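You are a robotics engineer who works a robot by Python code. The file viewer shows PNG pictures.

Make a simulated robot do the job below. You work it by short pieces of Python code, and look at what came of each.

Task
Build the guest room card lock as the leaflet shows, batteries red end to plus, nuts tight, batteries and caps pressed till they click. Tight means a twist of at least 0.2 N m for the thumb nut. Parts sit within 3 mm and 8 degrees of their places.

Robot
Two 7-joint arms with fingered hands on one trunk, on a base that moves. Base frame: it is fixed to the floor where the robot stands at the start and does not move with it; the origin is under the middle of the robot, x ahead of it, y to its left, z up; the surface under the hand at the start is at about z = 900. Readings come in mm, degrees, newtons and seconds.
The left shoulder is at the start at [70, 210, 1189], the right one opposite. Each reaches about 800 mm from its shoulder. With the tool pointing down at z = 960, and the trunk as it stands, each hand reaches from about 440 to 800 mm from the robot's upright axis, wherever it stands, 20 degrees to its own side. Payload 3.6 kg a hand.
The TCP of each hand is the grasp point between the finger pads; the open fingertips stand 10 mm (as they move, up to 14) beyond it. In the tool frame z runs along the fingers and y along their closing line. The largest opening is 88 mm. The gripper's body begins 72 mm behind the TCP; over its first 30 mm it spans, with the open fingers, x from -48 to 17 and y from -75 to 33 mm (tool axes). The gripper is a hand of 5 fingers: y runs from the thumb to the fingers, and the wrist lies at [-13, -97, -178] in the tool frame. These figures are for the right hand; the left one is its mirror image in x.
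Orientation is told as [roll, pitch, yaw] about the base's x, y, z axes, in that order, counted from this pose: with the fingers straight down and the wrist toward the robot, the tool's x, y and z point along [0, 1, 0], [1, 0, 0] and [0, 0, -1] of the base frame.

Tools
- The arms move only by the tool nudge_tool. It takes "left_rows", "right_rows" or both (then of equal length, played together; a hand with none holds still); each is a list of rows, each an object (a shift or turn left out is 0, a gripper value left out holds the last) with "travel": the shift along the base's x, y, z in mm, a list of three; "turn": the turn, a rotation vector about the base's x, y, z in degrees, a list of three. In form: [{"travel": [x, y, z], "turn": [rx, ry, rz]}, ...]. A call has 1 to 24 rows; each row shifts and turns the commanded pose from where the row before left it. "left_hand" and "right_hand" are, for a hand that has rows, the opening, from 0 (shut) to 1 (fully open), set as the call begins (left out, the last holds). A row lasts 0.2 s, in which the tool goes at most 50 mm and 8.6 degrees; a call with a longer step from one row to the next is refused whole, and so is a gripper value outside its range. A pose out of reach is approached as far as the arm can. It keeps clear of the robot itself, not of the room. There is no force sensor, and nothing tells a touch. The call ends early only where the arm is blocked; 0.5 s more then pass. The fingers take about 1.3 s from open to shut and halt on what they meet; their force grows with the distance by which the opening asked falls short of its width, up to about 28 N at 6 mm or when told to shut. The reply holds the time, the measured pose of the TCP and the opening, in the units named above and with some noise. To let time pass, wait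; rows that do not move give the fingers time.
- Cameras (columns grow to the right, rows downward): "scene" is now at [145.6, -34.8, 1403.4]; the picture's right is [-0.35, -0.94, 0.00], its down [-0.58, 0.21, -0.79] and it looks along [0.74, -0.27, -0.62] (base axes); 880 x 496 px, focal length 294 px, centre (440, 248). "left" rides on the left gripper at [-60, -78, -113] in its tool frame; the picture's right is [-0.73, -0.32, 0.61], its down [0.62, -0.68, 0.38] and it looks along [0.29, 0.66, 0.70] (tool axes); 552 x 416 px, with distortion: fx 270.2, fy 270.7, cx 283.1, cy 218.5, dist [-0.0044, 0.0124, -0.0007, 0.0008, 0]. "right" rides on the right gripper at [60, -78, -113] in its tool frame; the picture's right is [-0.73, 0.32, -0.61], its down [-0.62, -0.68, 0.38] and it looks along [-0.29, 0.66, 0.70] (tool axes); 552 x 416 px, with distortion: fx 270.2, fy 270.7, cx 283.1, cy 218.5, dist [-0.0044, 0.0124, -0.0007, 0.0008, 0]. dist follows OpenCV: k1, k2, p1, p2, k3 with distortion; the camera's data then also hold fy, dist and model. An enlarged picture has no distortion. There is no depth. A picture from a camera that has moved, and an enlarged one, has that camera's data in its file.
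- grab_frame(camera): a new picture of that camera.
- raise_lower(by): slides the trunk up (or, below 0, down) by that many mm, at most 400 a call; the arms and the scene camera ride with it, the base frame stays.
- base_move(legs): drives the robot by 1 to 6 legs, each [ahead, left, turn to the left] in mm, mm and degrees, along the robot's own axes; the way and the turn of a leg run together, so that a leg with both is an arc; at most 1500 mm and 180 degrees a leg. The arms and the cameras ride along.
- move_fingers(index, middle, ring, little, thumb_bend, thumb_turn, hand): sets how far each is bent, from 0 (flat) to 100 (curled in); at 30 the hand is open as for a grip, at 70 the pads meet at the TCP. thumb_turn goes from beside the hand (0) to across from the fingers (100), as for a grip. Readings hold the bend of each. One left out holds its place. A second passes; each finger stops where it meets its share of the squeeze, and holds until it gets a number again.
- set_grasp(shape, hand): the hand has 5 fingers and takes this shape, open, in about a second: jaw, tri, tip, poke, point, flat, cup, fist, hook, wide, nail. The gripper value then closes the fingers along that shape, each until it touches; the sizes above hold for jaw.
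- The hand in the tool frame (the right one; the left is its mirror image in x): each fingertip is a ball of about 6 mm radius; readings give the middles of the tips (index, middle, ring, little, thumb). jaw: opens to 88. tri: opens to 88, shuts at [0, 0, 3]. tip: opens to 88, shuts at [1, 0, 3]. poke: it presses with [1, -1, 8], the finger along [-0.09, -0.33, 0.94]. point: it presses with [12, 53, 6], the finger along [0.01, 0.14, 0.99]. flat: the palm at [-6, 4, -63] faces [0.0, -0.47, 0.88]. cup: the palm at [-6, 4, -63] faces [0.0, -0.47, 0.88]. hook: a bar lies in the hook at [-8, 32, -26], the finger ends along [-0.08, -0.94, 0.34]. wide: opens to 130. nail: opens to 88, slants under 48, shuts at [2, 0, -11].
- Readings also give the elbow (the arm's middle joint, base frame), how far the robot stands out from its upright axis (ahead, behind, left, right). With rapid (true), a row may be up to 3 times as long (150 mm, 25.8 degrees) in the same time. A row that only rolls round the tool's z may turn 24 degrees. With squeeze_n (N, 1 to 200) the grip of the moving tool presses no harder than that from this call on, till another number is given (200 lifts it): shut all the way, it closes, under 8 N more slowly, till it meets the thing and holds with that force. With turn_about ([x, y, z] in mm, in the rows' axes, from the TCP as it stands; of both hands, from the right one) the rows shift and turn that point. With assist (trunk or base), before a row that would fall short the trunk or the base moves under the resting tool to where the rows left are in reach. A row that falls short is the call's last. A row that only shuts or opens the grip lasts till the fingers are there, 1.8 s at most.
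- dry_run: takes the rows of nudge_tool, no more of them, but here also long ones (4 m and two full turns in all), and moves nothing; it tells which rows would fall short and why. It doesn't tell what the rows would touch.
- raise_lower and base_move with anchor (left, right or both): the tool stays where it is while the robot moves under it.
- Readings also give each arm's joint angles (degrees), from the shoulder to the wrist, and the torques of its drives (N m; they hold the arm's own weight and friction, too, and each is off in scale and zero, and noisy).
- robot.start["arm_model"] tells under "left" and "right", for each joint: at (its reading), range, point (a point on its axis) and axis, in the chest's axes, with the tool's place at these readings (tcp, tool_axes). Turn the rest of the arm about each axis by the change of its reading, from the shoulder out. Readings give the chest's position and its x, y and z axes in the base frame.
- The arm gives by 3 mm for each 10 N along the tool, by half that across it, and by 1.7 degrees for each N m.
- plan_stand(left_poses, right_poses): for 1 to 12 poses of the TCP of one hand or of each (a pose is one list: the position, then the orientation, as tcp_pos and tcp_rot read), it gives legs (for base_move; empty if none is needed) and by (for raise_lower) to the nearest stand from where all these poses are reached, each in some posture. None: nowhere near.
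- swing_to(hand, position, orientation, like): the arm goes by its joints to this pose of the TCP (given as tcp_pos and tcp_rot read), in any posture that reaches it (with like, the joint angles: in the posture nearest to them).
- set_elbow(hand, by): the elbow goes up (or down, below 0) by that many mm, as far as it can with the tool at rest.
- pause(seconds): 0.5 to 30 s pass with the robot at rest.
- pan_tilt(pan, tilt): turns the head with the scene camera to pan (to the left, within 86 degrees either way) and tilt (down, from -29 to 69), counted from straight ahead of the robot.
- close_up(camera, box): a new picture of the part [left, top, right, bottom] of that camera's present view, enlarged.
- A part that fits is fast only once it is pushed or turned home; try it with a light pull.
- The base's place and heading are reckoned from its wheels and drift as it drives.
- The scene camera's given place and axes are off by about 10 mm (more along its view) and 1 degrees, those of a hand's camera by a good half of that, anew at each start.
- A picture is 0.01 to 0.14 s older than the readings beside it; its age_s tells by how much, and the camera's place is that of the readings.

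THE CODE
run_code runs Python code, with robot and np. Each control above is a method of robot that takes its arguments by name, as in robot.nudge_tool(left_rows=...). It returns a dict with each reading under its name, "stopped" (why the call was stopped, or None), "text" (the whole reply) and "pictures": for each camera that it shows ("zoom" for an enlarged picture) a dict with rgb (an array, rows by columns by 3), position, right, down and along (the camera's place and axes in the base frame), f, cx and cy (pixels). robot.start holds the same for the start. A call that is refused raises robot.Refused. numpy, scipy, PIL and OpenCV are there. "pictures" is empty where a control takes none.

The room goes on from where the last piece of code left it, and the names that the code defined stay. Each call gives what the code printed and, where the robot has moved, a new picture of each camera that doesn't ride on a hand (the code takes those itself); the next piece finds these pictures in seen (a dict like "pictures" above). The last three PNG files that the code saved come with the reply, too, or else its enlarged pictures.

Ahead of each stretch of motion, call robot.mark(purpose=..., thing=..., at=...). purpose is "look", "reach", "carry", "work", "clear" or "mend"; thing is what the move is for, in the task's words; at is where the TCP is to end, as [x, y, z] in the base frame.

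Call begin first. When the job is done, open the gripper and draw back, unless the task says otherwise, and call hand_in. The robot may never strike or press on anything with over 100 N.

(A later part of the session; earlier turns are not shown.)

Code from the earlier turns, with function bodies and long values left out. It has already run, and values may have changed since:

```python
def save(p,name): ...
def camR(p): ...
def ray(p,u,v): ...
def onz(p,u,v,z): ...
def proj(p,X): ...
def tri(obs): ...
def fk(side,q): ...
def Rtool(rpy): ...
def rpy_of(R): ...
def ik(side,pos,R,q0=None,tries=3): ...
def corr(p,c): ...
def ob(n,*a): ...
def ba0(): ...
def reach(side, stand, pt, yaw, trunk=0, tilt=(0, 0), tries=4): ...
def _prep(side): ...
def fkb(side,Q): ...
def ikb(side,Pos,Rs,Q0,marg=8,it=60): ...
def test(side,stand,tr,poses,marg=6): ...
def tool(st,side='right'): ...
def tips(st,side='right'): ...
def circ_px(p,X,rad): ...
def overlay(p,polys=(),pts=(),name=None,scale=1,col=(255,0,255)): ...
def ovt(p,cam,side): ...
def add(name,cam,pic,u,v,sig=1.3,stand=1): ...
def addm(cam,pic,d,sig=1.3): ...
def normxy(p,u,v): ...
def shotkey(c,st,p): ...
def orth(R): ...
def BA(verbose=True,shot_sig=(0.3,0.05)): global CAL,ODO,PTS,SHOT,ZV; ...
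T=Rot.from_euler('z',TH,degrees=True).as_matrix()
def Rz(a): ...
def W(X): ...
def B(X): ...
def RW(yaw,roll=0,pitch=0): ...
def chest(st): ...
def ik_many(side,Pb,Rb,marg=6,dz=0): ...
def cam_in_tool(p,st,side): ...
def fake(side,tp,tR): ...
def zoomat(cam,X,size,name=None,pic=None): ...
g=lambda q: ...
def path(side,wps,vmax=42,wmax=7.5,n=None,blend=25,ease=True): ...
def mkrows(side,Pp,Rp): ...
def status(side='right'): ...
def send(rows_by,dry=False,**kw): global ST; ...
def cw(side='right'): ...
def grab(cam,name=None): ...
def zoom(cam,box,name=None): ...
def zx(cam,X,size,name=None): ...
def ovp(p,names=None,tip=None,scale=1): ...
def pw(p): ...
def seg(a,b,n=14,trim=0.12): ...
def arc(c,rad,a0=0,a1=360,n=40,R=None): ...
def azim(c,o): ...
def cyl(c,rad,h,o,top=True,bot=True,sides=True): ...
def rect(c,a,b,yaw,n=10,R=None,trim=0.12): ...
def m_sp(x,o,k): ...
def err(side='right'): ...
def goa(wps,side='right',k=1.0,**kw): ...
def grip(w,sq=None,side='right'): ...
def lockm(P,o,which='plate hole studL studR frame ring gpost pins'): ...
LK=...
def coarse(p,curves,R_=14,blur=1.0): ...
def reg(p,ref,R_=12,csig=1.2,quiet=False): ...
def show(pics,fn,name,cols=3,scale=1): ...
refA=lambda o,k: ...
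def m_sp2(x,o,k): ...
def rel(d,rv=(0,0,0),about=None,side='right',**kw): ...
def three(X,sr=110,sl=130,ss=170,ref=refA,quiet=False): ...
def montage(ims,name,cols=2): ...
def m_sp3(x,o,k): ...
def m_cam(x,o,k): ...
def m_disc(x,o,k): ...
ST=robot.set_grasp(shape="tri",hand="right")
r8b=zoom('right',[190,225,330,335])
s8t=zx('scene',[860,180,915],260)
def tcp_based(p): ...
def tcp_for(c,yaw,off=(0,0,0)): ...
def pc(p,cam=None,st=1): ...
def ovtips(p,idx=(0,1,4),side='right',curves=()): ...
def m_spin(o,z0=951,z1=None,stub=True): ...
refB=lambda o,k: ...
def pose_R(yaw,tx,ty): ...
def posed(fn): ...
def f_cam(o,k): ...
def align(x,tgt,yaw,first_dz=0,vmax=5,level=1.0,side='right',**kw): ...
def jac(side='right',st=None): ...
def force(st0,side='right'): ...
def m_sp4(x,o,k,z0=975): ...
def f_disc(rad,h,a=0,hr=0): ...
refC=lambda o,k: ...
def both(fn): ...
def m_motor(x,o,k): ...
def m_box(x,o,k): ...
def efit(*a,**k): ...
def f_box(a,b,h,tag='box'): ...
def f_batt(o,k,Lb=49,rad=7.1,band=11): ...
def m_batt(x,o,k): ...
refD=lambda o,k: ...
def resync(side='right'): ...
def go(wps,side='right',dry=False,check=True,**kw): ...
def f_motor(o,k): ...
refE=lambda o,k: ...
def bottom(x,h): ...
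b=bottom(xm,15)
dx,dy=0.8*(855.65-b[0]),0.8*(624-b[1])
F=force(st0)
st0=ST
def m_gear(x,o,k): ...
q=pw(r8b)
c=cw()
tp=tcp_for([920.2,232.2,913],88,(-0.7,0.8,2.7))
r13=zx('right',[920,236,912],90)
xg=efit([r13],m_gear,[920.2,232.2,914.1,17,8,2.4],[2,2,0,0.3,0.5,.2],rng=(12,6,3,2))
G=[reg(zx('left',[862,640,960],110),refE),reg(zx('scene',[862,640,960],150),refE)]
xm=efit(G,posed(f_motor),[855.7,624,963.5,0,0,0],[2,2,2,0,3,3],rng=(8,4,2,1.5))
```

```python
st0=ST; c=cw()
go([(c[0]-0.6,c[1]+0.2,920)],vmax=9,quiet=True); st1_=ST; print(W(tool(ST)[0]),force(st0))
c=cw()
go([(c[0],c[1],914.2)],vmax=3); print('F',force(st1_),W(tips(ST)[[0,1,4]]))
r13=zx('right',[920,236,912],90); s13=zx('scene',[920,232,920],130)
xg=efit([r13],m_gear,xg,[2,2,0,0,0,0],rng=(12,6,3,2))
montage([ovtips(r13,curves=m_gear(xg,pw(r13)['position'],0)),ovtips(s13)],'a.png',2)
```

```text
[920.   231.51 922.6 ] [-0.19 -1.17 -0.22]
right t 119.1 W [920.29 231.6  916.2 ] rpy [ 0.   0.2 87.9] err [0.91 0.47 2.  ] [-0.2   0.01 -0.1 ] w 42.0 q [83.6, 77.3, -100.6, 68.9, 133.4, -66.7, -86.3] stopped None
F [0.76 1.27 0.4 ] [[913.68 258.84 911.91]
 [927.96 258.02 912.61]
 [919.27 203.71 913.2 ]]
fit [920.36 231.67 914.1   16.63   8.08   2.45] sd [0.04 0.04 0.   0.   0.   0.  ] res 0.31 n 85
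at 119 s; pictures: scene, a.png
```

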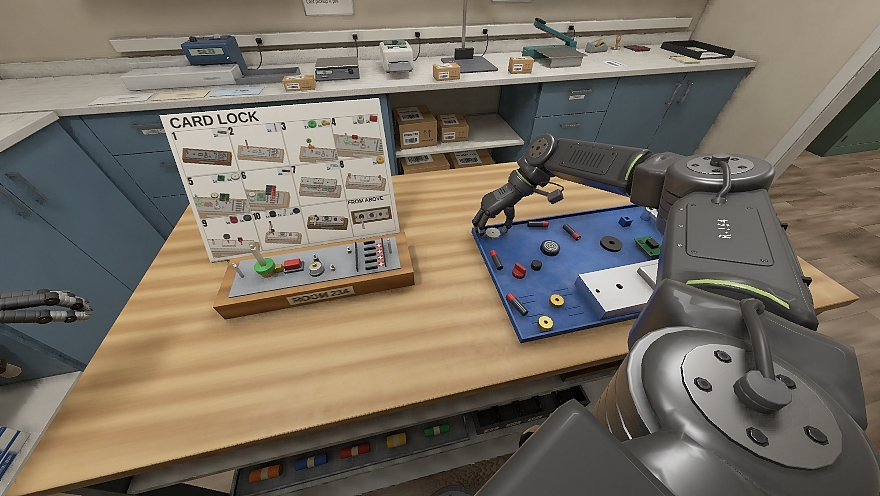

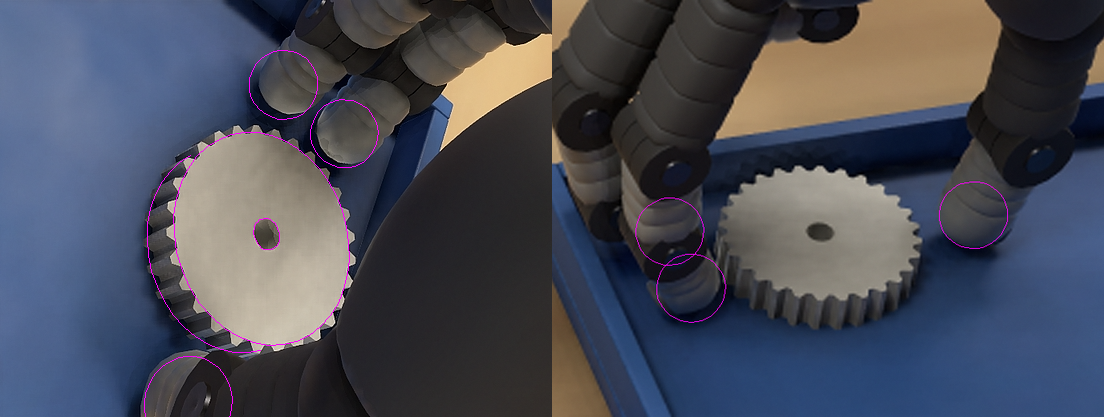

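```python
st0=ST; c=cw()
go([(c[0],c[1],c[2]-0.7)],hand=0,sq=9,hold=6); print('F',force(st0),ST['right_fingertips'])
robot.mark(purpose="carry",thing="the gear",at=B([878.6,624,974]).tolist())
c=cw(); go([(c[0],c[1],c[2]+22)],vmax=8)
r13=zx('right',[920,232,935],90); s13=zx('scene',[920,232,935],130)
def f_gear(o,k): return [arc([0,0,0],2.43),arc([0,0,0],2.43),arc([0,0,0],17,n=60)]+cyl([0,0,0],17.3,7.8,o,top=False,sides=False)
xg=efit([r13,s13],posed(f_gear),[920.3,231.7,936,0,0,0],[2,2,2,0,3,3],rng=(12,6,3,2),name='a.png',csig=0.4)
```

```text
right t 121.2 W [920.48 231.66 915.9 ] rpy [ 0.   0.2 87.9] err [1.1  0.53 2.4 ] [-0.2   0.01 -0.1 ] w 28.6 q [83.5, 77.2, -100.6, 68.7, 133.5, -66.7, -86.4] stopped None
F [0.18 0.18 1.9 ] [[8.6, 19.3, 4.4], [-7.9, 20.1, 3.3], [-20.3, -6.5, -52.7], [-29.9, -6.4, -57.9], [0.0, -22.0, 2.4]]
right t 122.7 W [919.71 231.11 935.2 ] rpy [ 0.   0.2 87.9] err [ 0.33 -0.02 -0.3 ] [-0.2   0.01 -0.1 ] w 22.4 q [85.6, 78.2, -99.2, 70.0, 131.5, -69.0, -83.8] stopped None
fit [917.48 228.04 942.06   0.     1.15   8.21] sd [0.45 0.47 0.57 0.   0.34 0.28] res 0.48 n 139 [[-0.0, 0.0, 0.0], [3.3, -7.0, -0.1]]
at 123 s; pictures: scene, a.png
```

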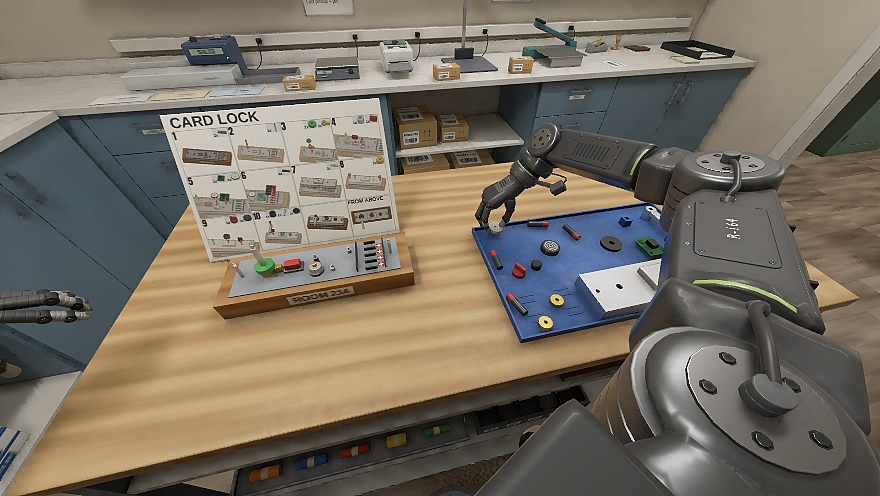

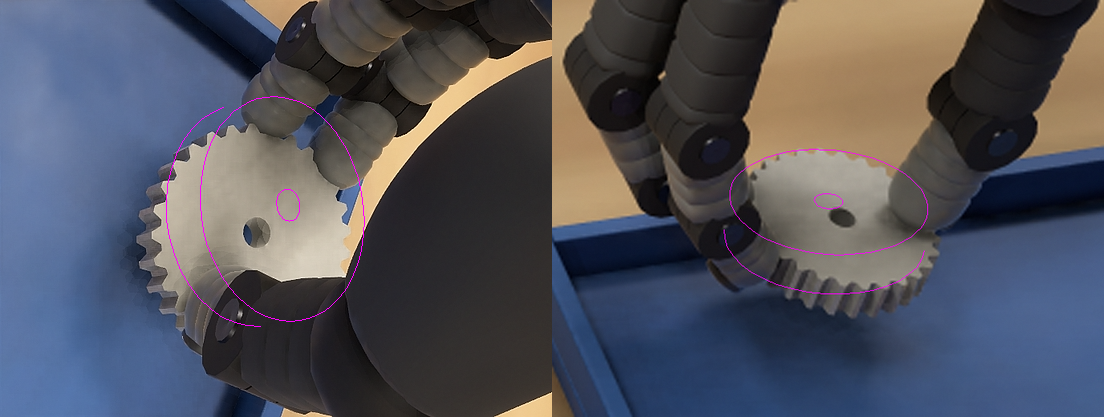

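```python
def sc2(u,v): return ((u+94)*880/740, v*496/417)
X,res=tri([(pw(r13),257,233),(pw(s13),*sc2(289,218))]); print(X,res,ST['right_fingertips'],W(tips(ST)[[0,1,4]]))
xg=efit([r13,s13],posed(f_gear),list(X)+[0,18,0],[2,2,2,0,10,10],rng=(16,12,6,3,2),name='a.png',csig=0.3)
```

```text
[920.93 228.01 930.29] [0.94, 0.94] [[8.9, 17.3, 4.2], [-7.1, 17.1, 2.7], [-21.0, -4.0, -55.2], [-30.6, -4.1, -58.8], [-0.5, -18.8, 2.8]] [[911.44 248.71 930.94]
 [927.43 247.93 932.44]
 [919.52 212.29 932.47]]
fit [920.79 228.41 928.32   0.    11.79  -6.83] sd [0.35 0.37 0.49 0.   0.39 0.36] res 0.27 n 276 [[0.0, -0.0, -0.0], [-3.6, 1.6, 0.0]]
at 123 s; pictures: a.png
```

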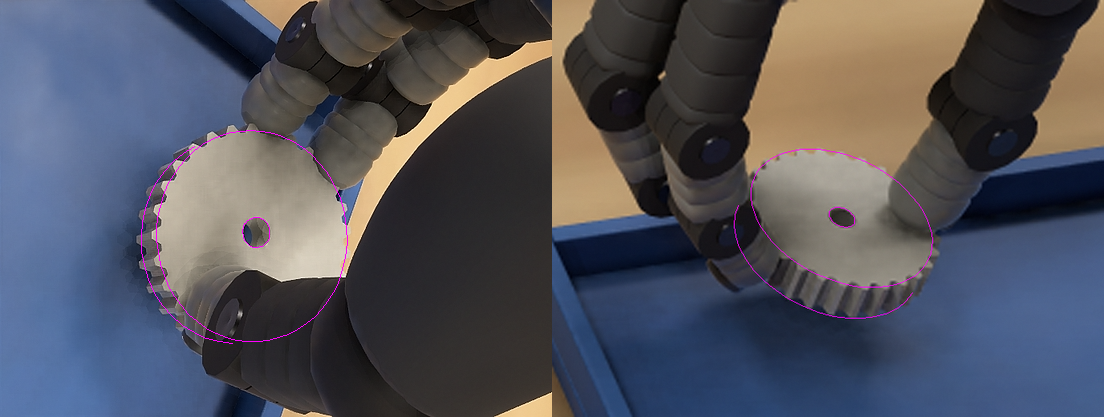

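```python
robot.mark(purpose="mend",thing="the gear",at=B([914,230,923]).tolist())
st0=ST; c=cw()
go([(c[0]-5,c[1]-1,c[2]-12.5)],vmax=4); print('F',force(st0))
c=cw()
go([(c[0],c[1],c[2])],hand=0.52,quiet=True)
go([(c[0],c[1],938)],vmax=10)
ST=robot.set_grasp(shape="nail",hand="right"); print(ST['right_fingertips'],ST['right_gripper_width'],ST['right_bend'])
r13=zx('right',[915,228,912],90); s13=zx('scene',[915,228,925],130)
xg=efit([r13],m_gear,[915.5,228,914.1,16.63,8.08,2.45],[3,3,0,0,0,0],rng=(25,14,6,3,2))
montage([ovtips(r13,curves=m_gear(xg,pw(r13)['position'],0)),ovtips(s13)],'a.png',2)
```

```text
right t 124.1 W [913.9  229.22 924.6 ] rpy [ 0.   0.2 87.9] err [-0.47 -0.91  1.6 ] [-0.2   0.01 -0.1 ] w 22.6 q [83.8, 78.9, -99.4, 71.1, 132.1, -67.2, -84.8] stopped None
F [-0.1  -0.4   2.02]
right t 126.9 W [913.69 229.57 940.2 ] rpy [ 0.   0.2 87.9] err [-0.68 -0.56  2.2 ] [-0.2   0.01 -0.1 ] w 45.7 q [85.3, 79.5, -98.2, 71.8, 130.7, -69.1, -82.9] stopped None
[[0.6, 49.0, 1.3], [-7.8, -3.1, -36.3], [-21.2, -5.7, -47.9], [-30.4, -7.1, -51.9], [-0.3, -49.1, 1.6]] 76.1 [31.0, 90.0, 95.0, 96.0, 35.0, 98.0]
fit [913.15 225.18 914.1   16.63   8.08   2.45] sd [0.04 0.04 0.   0.   0.   0.  ] res 0.28 n 85
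at 128 s; pictures: scene, a.png
```

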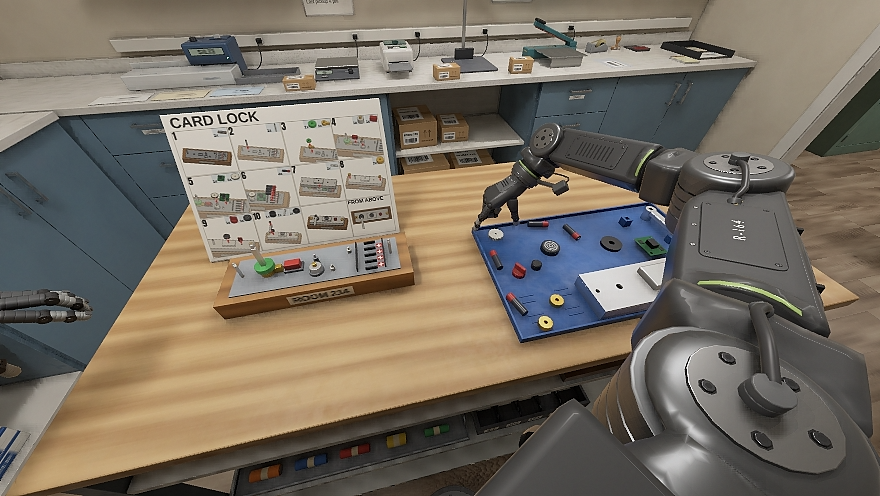

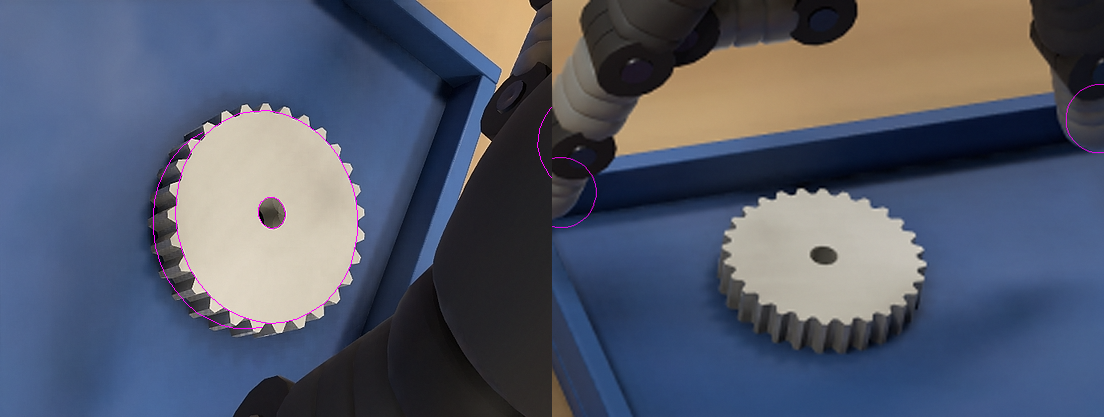

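```python
robot.mark(purpose="reach",thing="the gear",at=B([913,225,905]).tolist())
go([(913.6,225.5,926)],hand=0.51,vmax=4,hold=2); print(ST['right_fingertips'],ST['right_bend'],W(tips(ST)[[0,4]]))
r13=zx('right',[913,225,920],110); s13=zx('scene',[913,225,930],170)
xg=efit([r13],m_gear,xg,[3,3,0,0,0,0],rng=(10,6,3,2))
montage([ovtips(r13,(0,4),curves=m_gear(xg,pw(r13)['position'],0)),ovtips(s13,(0,4))],'a.png',2)
```

```text
right t 130.2 W [914.93 225.87 927.2 ] rpy [ 0.   0.2 87.9] err [1.33 0.37 1.2 ] [-0.2   0.01 -0.1 ] w 43.7 q [83.4, 79.1, -98.4, 70.7, 131.9, -68.0, -85.0] stopped None
[[0.5, 27.9, -9.6], [-7.7, -2.5, -39.5], [-21.2, -5.9, -46.6], [-30.4, -7.1, -51.9], [0.3, -28.8, -11.3]] [56.0, 93.0, 95.0, 96.0, 38.0, 100.0] [[915.46 253.81 936.7 ]
 [913.58 197.14 938.6 ]]
fit [914.67 225.8  914.1   16.63   8.08   2.45] sd [0.05 0.05 0.   0.   0.   0.  ] res 0.31 n 84
at 130 s; pictures: scene, a.png
```

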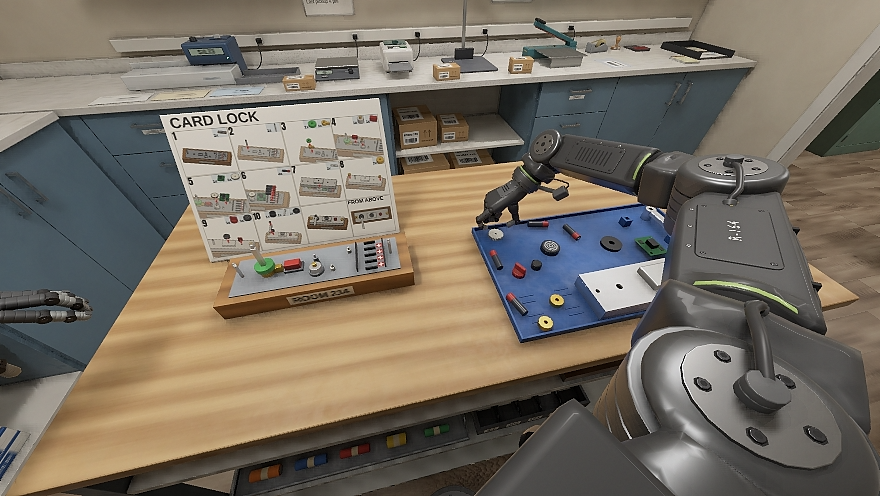

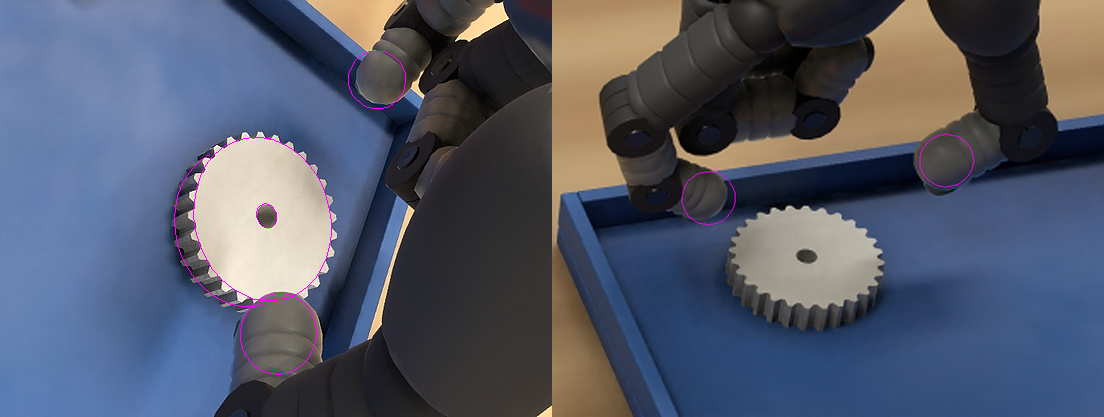

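```python
def onplane(p,u,v,n,X0):
    o,d=ray(p,u,v); n=np.array(n,float); return o+d*((np.array(X0)-o)@n)/(d@n)
q=pw(s13); tpw=W(tool(ST)[0]); Rt=T.T@tool(ST)[1]
for nm,uv,xo in (('idx ball',(152,196),0),('idx dip',(101,196),6.5),('idx pip',(81,133),7),('th ball',(394,163),0),('th ip',(483,134),7.5),('th nail',(386,193),0),('idx nail',(148,223),0)):
    X=onplane(q,*sc2(*uv),Rt[:,0],tpw+Rt[:,0]*xo); print(nm,Rt.T@(X-tpw))
for y_ in (100,108,115): go([(913.5,225.5,915,y_),(913.5,225.5,903,y_)],dry=True)
```

```text
idx ball [ -0.    28.86 -10.05]
idx dip [  6.5   43.63 -18.12]
idx pip [  7.    50.26 -37.88]
th ball [  0.   -28.97 -10.33]
th ip [  7.5  -45.23 -22.52]
th nail [ -0.   -28.58  -1.27]
idx nail [-0.   28.9  -1.85]
2 rows: every row is in reach
5 rows: every row is in reach
6 rows: every row is in reach
at 130 s; pictures: scene
```

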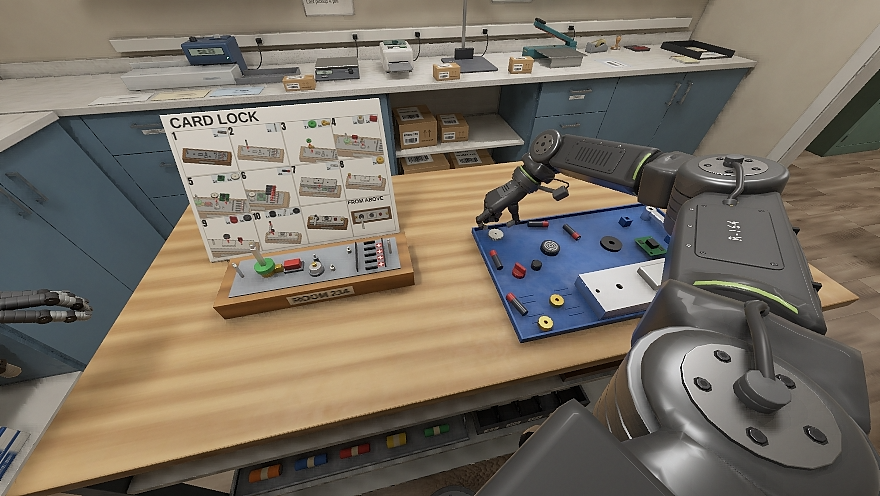

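```python
st0=ST; c=cw()
go([(c[0]-0.3,c[1]-2.4,920),(c[0]-0.3,c[1]-2.4,905.5)],hand=0.5,vmax=6); F=force(st0); print('F',F)
n_=0
while F[2]<2.2 and n_<3:
    c=cw(); go([(c[0],c[1],c[2]-0.9)],quiet=True); F=force(st0); print(W(tool(ST)[0]),'F',F); n_+=1
r13=zx('right',[913,225,912],110); s13=zx('scene',[913,228,920],150)
xg=efit([r13],m_gear,xg,[3,3,0,0,0,0],rng=(10,6,3,2)); print(W(tips(ST)[[0,4]]))
montage([ovtips(r13,(0,4),curves=m_gear(xg,pw(r13)['position'],0)),ovtips(s13,(0,4))],'a.png',2)
```

```text
right t 131.7 W [913.76 222.89 906.9 ] rpy [ 0.   0.2 87.9] err [ 0.46 -0.2   1.4 ] [-0.2   0.01 -0.1 ] w 43.1 q [80.4, 78.2, -98.6, 69.0, 133.7, -66.2, -87.9] stopped None
F [-0.21  0.44  0.39]
[913.29 223.06 906.7 ] F [ 0.26  1.73 -1.12]
[913.61 223.37 904.8 ] F [0.06 0.41 0.38]
[912.24 224.1  905.7 ] F [ 0.43  1.52 -0.63]
fit [913.78 227.27 914.1   16.63   8.08   2.45] sd [0.05 0.05 0.   0.   0.   0.  ] res 0.34 n 84 
[[913.68 252.51 917.2 ]
 [910.88 195.37 917.1 ]]
at 133 s; pictures: scene, a.png
```

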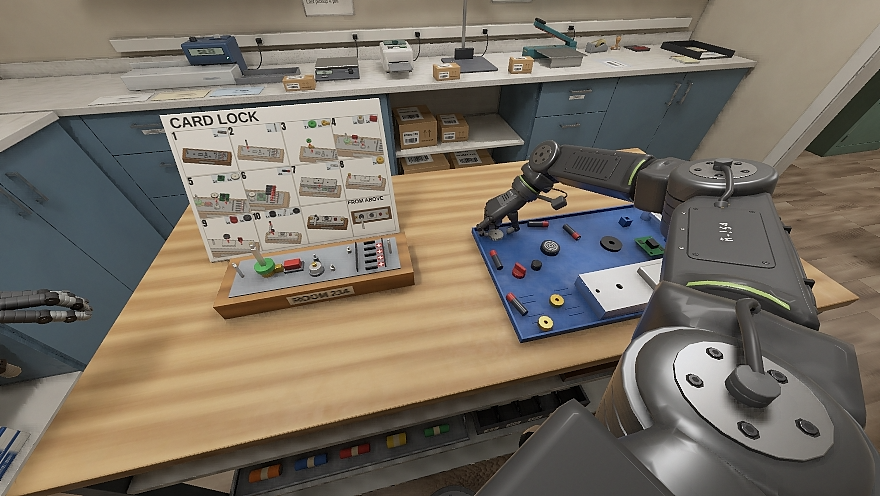

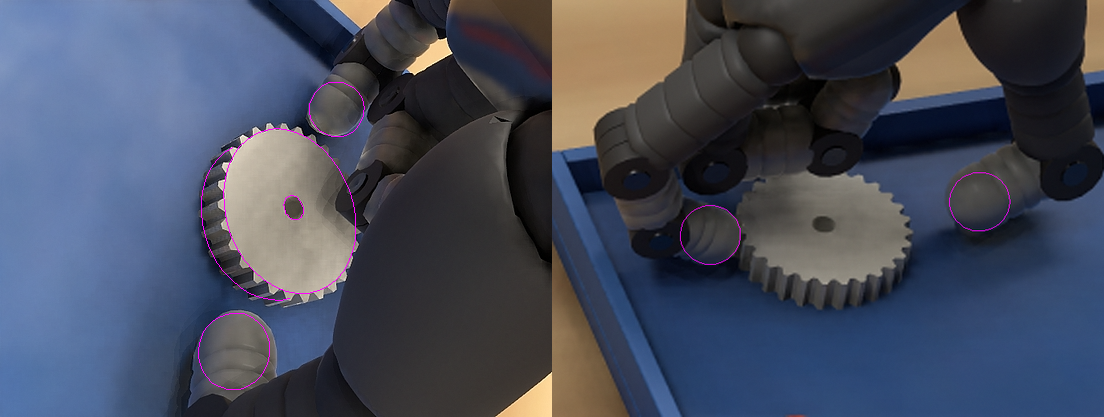

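```python
c=cw(); go([(c[0]+0.8,c[1]+0.5,c[2]-1.6)]); F=force(st0); print('F',F)
if F[2]<1.5:
    c=cw(); go([(c[0],c[1],c[2]-1.0)]); F=force(st0); print('F',F)
go([tuple(cw())],hand=0,sq=5); print('F',force(st0),ST['right_fingertips'])
r13=zx('right',[913,225,912],110); s13=zx('scene',[913,228,920],150)
montage([ovtips(r13,(0,4)),ovtips(s13,(0,4))],'a.png',2)
```

```text
right t 133.7 W [913.66 224.23 903.7 ] rpy [ 0.   0.2 87.9] err [-0.44  0.63  2.5 ] [-0.2   0.01 -0.1 ] w 43.1 q [79.9, 78.0, -98.6, 68.8, 133.9, -65.8, -88.1] stopped None
F [ 0.55  1.7  -0.39]
right t 134.2 W [914.58 224.3  902.8 ] rpy [ 0.   0.2 87.9] err [0.48 0.7  2.6 ] [-0.2   0.01 -0.1 ] w 43.1 q [79.7, 77.9, -98.6, 68.7, 134.0, -65.7, -88.3] stopped None
F [ 0.06  0.92 -0.09]
right t 135.7 W [914.61 224.2  902.7 ] rpy [ 0.   0.2 87.9] err [0.51 0.6  2.5 ] [-0.2   0.01 -0.1 ] w 30.6 q [79.7, 77.9, -98.6, 68.7, 134.0, -65.7, -88.3] stopped None
F [ 0.98  1.13 -1.01] [[2.3, 21.2, -9.7], [-6.9, -3.0, -44.2], [-21.2, -6.4, -51.1], [-30.1, -5.9, -56.0], [0.8, -23.2, -11.8]]
at 136 s; pictures: scene, a.png
```

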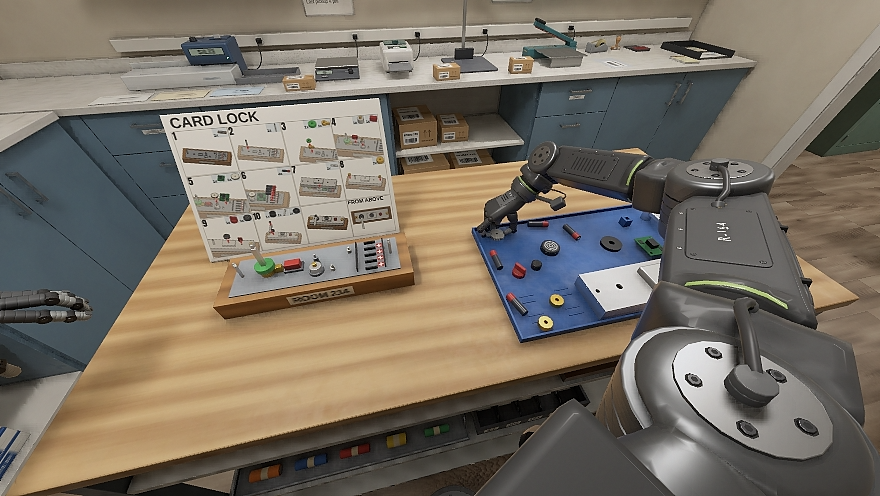

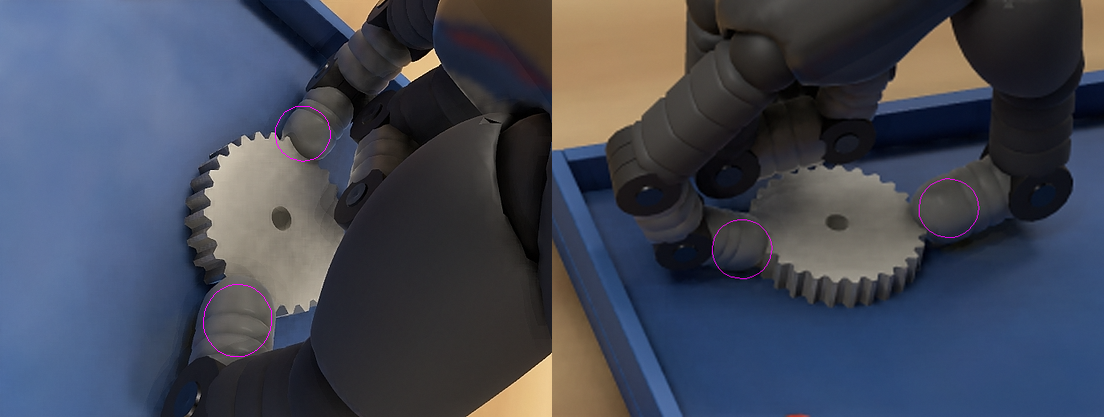

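```python
sA=zx('scene',[914,203,912],55); sB=zx('scene',[914,248,912],55); rA_=zx('right',[914,203,912],45); rB_=zx('right',[914,246,912],45)
montage([ovtips(sA,(0,4)),ovtips(sB,(0,4)),ovtips(rA_,(0,4)),ovtips(rB_,(0,4))],'a.png',2)
xg6=efit([r13,s13],posed(f_gear),[914,224,914.1,0,0,0],[2,2,2,0,3,3],rng=(12,6,3,2),csig=0.3)
```

```text
fit [914.81 224.24 913.26   0.     0.95   0.17] sd [0.36 0.24 0.36 0.   0.36 0.33] res 0.26 n 295 [[0.0, 0.0, 0.0], [-0.7, -0.0, -0.0]]
at 136 s; pictures: a.png
```

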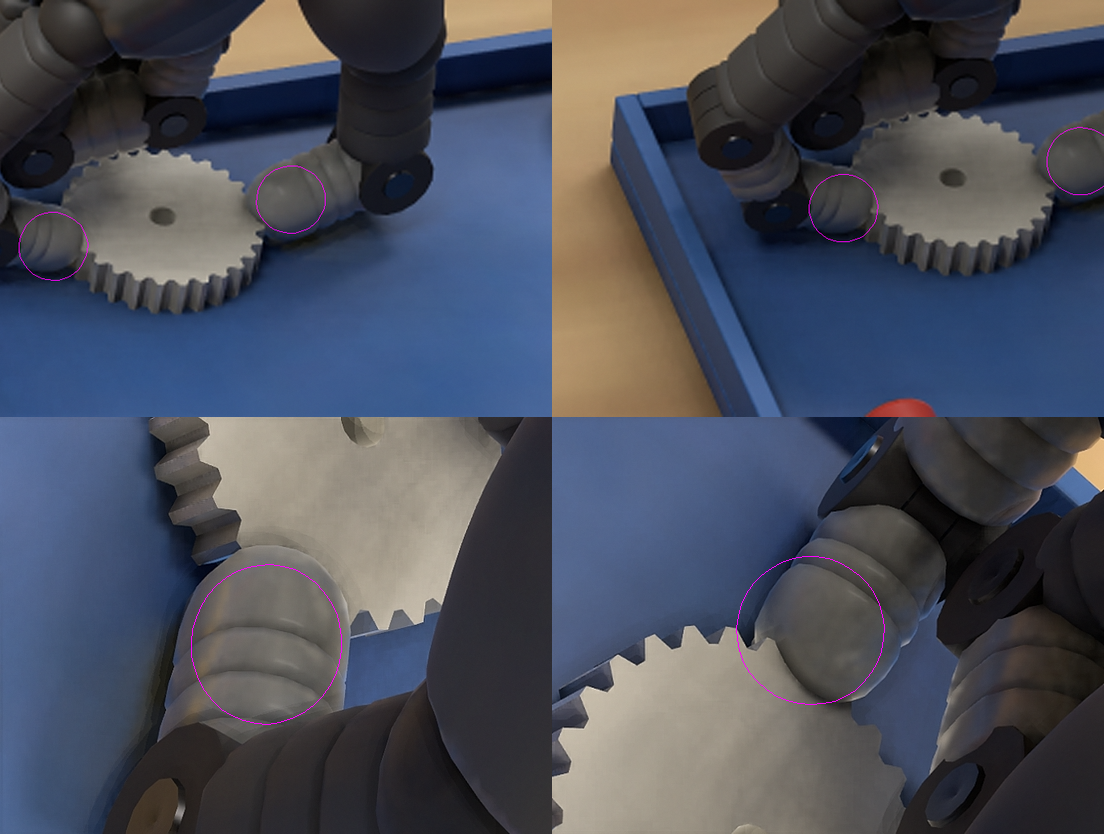

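```python
go([tuple(cw())],hand=0.48,quiet=True); st0=ST
c=cw(); go([(c[0],c[1],c[2]-2.2)]); F=force(st0); print('F',F,ST['right_fingertips'][0],ST['right_fingertips'][4])
if F[2]<2:
    c=cw(); go([(c[0],c[1],c[2]-1.3)]); F=force(st0); print('F',F)
go([tuple(cw())],hand=0,sq=5); print('F',force(st0),ST['right_fingertips'])
sA=zx('scene',[914,224,915],55); rA_=zx('right',[914,203,912],45); rB_=zx('right',[914,246,912],45)
montage([ovtips(sA,(0,4)),ovtips(rA_,(0,4)),ovtips(rB_,(0,4))],'a.png',3)
```

```text
right t 137.7 W [913.75 225.3  900.8 ] rpy [-0.1  0.1 87.9] err [-0.35  1.7   2.8 ] [-0.1 -0.1 -0.1] w 43.1 q [79.4, 77.7, -98.6, 68.4, 134.3, -65.6, -88.6] stopped None
F [-0.42 -0.5   6.92] [0.8, 26.8, -10.8] [1.1, -27.7, -11.5]
right t 138.6 W [915.18 226.78 902.5 ] rpy [ 0.   0.  87.9] err [1.08 3.18 4.5 ] [-0.   0.  -0.1] w 36.3 q [79.4, 77.7, -98.5, 68.5, 134.3, -65.5, -88.6] stopped None
F [0.81 3.93 5.18] [[1.1, 23.1, -11.3], [-7.2, -3.0, -40.0], [-20.8, -6.7, -47.0], [-30.9, -6.7, -52.0], [0.8, -24.5, -10.9]]
at 139 s; pictures: scene, a.png
```

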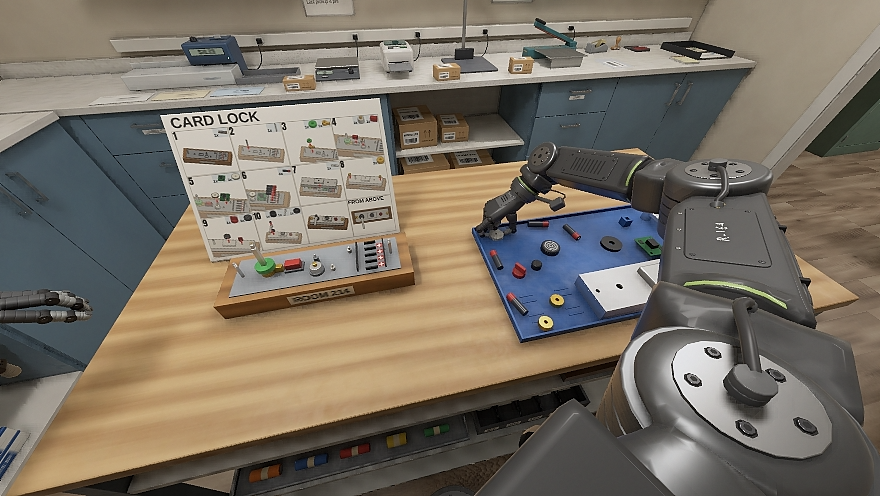

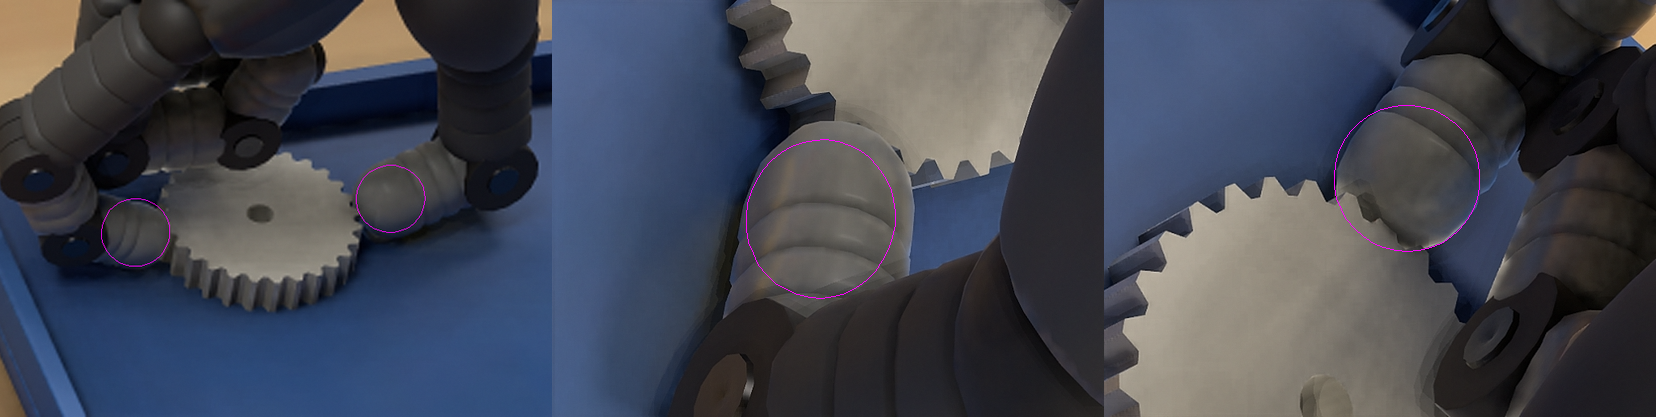

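```python
c=cw(); go([(c[0],c[1],c[2]+1.0)],hand=0,sq=8,hold=4); print('F',force(st0),ST['right_fingertips'][0],ST['right_fingertips'][4])
robot.mark(purpose="carry",thing="the gear",at=B([878.6,624,960]).tolist())
c=cw(); go([(c[0],c[1],c[2]+8)],vmax=4); print(ST['right_fingertips'][0],ST['right_fingertips'][4])
r13=zx('right',[914,225,920],100); s13=zx('scene',[914,225,922],110)
xg6=efit([r13,s13],posed(f_gear),[914.8,225,921,0,0,0],[2,2,3,0,5,5],rng=(20,12,6,3,2),csig=0.3,name='a.png')
```

```text
right t 139.9 W [915.11 225.3  901.1 ] rpy [ 0.2  0.2 88. ] err [1.01 1.7  2.1 ] [-0.19  0.21  0.  ] w 30.5 q [79.4, 77.8, -98.5, 68.5, 134.1, -65.6, -88.5] stopped None
F [-0.26  1.57  1.4 ] [0.7, 21.1, -10.8] [2.4, -21.8, -11.7]
right t 140.8 W [914.1  225.51 908.2 ] rpy [ 0.2  0.2 88. ] err [0.   1.91 1.2 ] [-0.19  0.21  0.  ] w 30.5 q [80.1, 78.1, -98.1, 68.9, 133.4, -66.3, -87.6] stopped None
[0.7, 21.1, -10.8] [1.6, -21.4, -11.4]
fit [914.83 225.23 919.57   0.    -1.8   -0.38] sd [0.65 0.46 0.57 0.   0.36 0.37] res 0.41 n 276 [[0.2, -0.7, 0.1], [-0.2, 0.1, -0.1]]
at 141 s; pictures: scene, a.png
```

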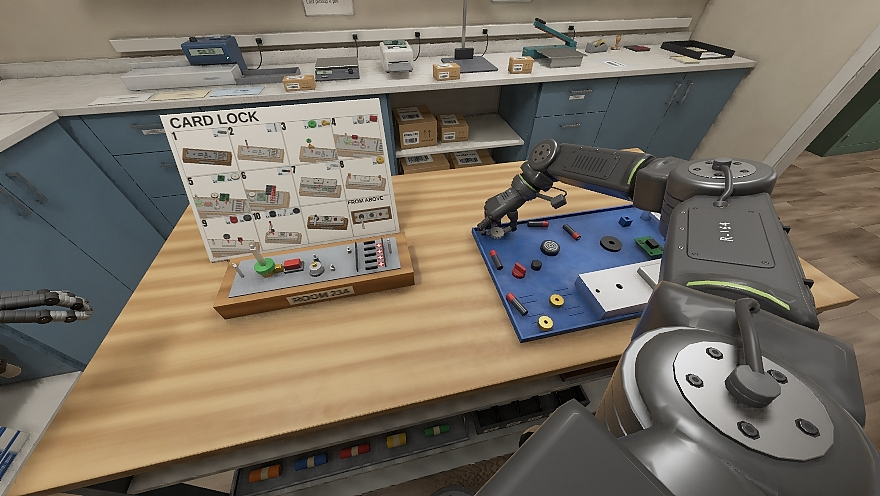

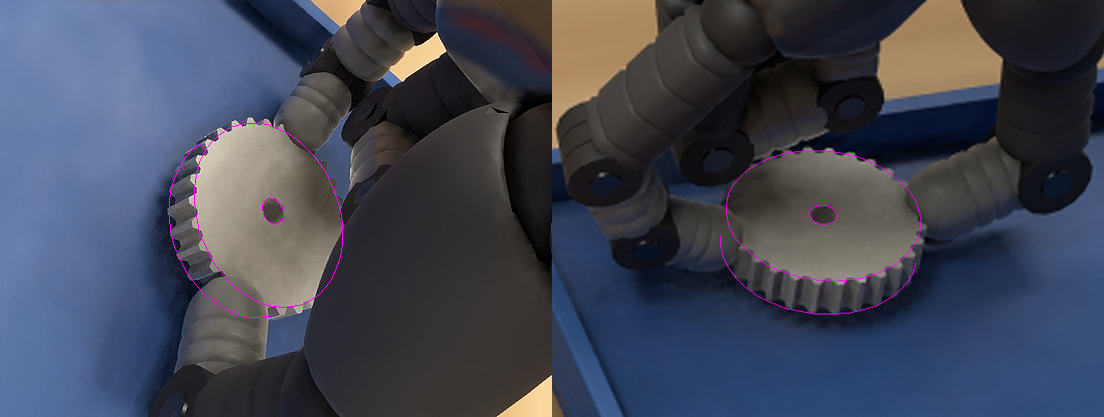

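```python
c=cw(); tp=tcp_for([878.6,624,0],52,(-0.6,-0.3,0)); print(tp)
go([(c[0],c[1],935,88),(900,380,1000,72),(tp[0],tp[1]-40,1000,54),(tp[0]-0.5,tp[1]-0.5,985,52),(tp[0]-0.5,tp[1]-0.5,973,52)],vmax=32)
refF=lambda o,k:lockm(LK,o,'plate studL pins')+lockm(LK,o,'ring')[:2]+cyl([873.1,714.9,972.1],17,10,o,top=False)+cyl([878.6,624,964.4],4.9,16.3,o,top=False)
G=three([875,622,968],120,130,170,ref=refF)
tpw=W(tool(ST)[0])
xg6=efit(G,posed(f_gear),[tpw[0]+.3,tpw[1]-.5,tpw[2]+11.4,0,0,0],[2,2,2,0,3,3],rng=(12,6,3,2,1.5),name='a.png',cols=3)
```

```text
[878.31 624.61   0.  ]
right t 145.5 W [877.53 625.23 974.4 ] rpy [ 0.2  0.1 52. ] err [-0.29  1.13  1.4 ] [0.04 0.22 0.  ] w 29.8 q [97.1, 39.6, -106.2, 96.1, 71.9, -46.2, 38.4] stopped None
right reg shift [ 0.15 -1.43  0.67] vs cam reading [ 0.15 -1.43  0.67]
left reg shift [-0.13 -0.04  0.26] vs cam reading [-0.13 -0.04  0.26]
scene reg shift [ 0.05 -0.85 -0.5 ] vs cam reading [ 0.05 -0.85 -0.5 ]
fit [877.1  624.01 987.42   0.    -0.83   0.73] sd [0.04 0.02 0.03 0.   0.18 0.17] res 0.25 n 419
at 146 s; pictures: scene, a.png
```

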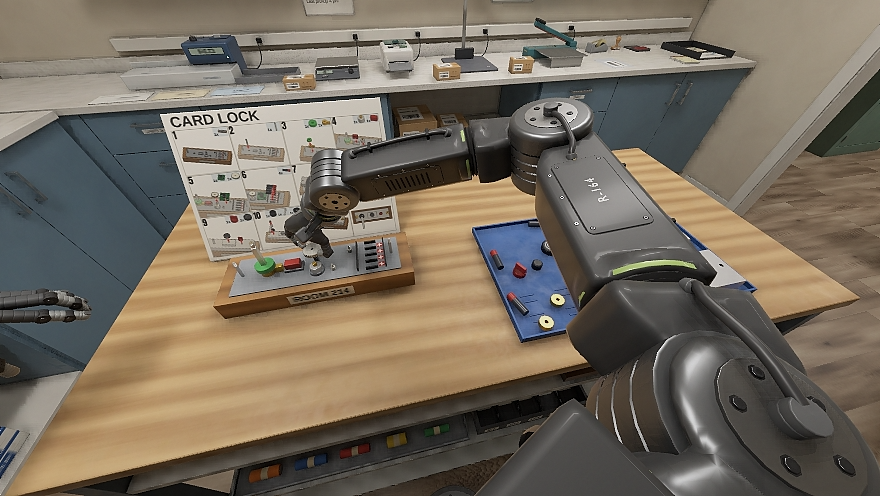

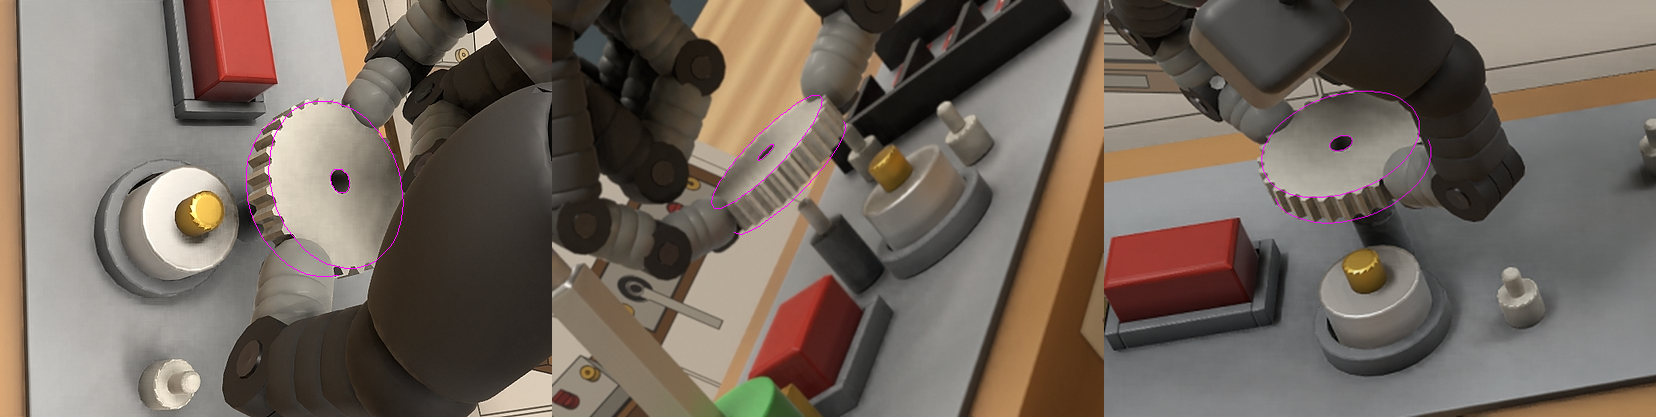

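```python
def stepto(b,tgt,z,gain=1.0,vmax=3,first=-0.5):
    c=cw(); dx,dy=gain*(tgt[0]-b[0]),gain*(tgt[1]-b[1]); dz=z-b[2]
    wp=[(c[0]+dx,c[1]+dy,c[2]+dz)] if first is None or dz>first-0.5 else [(c[0]+dx,c[1]+dy,c[2]+first),(c[0]+dx,c[1]+dy,c[2]+dz)]
    go(wp,vmax=vmax)
stepto(bottom(xg6,7.8),(878.55,624),974.2,first=None)
G=three([875,622,968],110,120,160,ref=refF,quiet=True)
xg6=efit(G,posed(f_gear),[878.6,624,982,0,-.8,.7],[2,2,2,0,3,3],rng=(8,4,2,1.5),name='a.png',cols=3); print(bottom(xg6,7.8))
```

```text
right t 146.4 W [879.09 624.56 969.8 ] rpy [ 0.2  0.1 52. ] err [-0.27  0.35  2.22] [0.04 0.22 0.  ] w 29.8 q [96.4, 39.5, -106.3, 95.7, 71.4, -45.7, 38.4] stopped None
fit [878.52 624.01 981.51   0.    -0.92   0.71] sd [0.03 0.02 0.03 0.   0.18 0.19] res 0.24 n 400 
[878.43 623.88 973.71]
at 146 s; pictures: scene, a.png
```

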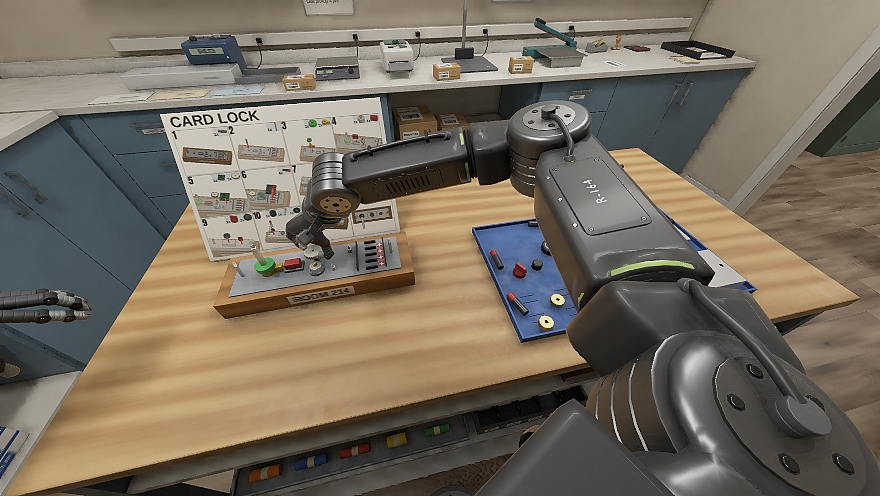

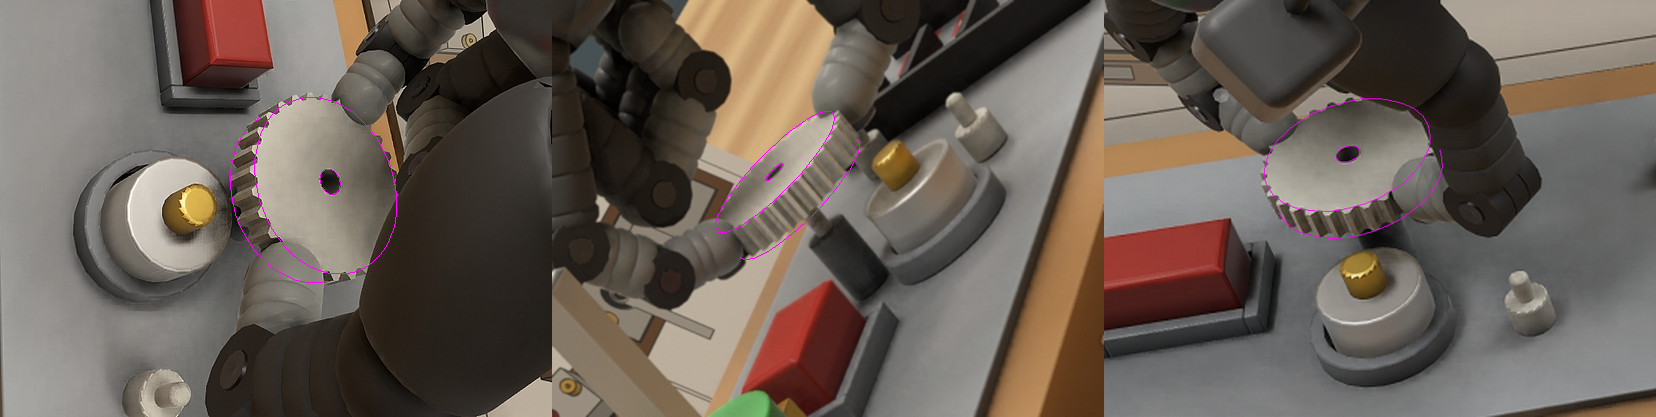

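```python
st0=ST
stepto(bottom(xg6,7.8),(878.55,624),970.2,vmax=2,first=None); print(force(st0))
G=three([875,622,968],110,120,160,ref=refF,quiet=True)
xg6=efit(G,posed(f_gear),[878.6,624,978,0,-.8,.7],[2,2,2,0,3,3],rng=(8,4,2,1.5),name='a.png',cols=3); b=bottom(xg6,7.8); print(b)
if b[2]<971.3:
    stepto(b,(878.55,624),964.7,gain=0.5,vmax=3,first=None); print(force(st0))
    G=three([875,622,968],110,120,160,ref=refF,quiet=True)
    xg6=efit(G,posed(f_gear),[878.6,624,972.5,0,-.8,.7],[2,2,2,0,3,3],rng=(8,4,2,1.5),name='a.png',cols=3); b=bottom(xg6,7.8); print(b)
```

```text
right t 147.5 W [880.45 625.61 965.2 ] rpy [ 0.2  0.3 51.6] err [0.96 1.27 1.13] [-0.11  0.34 -0.4 ] w 29.8 q [96.0, 39.3, -106.3, 95.4, 70.8, -45.6, 39.0] stopped None
[ 0.86  1.17 -1.09]
fit [879.01 624.01 978.66   0.     0.28   1.34] sd [0.03 0.02 0.03 0.   0.19 0.18] res 0.25 n 404 
[878.82 624.04 970.86]
right t 148.6 W [880.76 623.92 959.9 ] rpy [ 0.2  0.3 51.6] err [ 1.4  -0.39  1.99] [-0.11  0.34 -0.4 ] w 29.8 q [95.3, 39.2, -106.4, 95.1, 70.1, -45.2, 39.3] stopped None
[-0.97 -0.13  0.45]
fit [878.8  624.05 972.92   0.     0.67   0.45] sd [0.03 0.02 0.03 0.   0.19 0.18] res 0.2 n 388 
[878.74 624.14 965.12]
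at 149 s; pictures: scene, a.png
```

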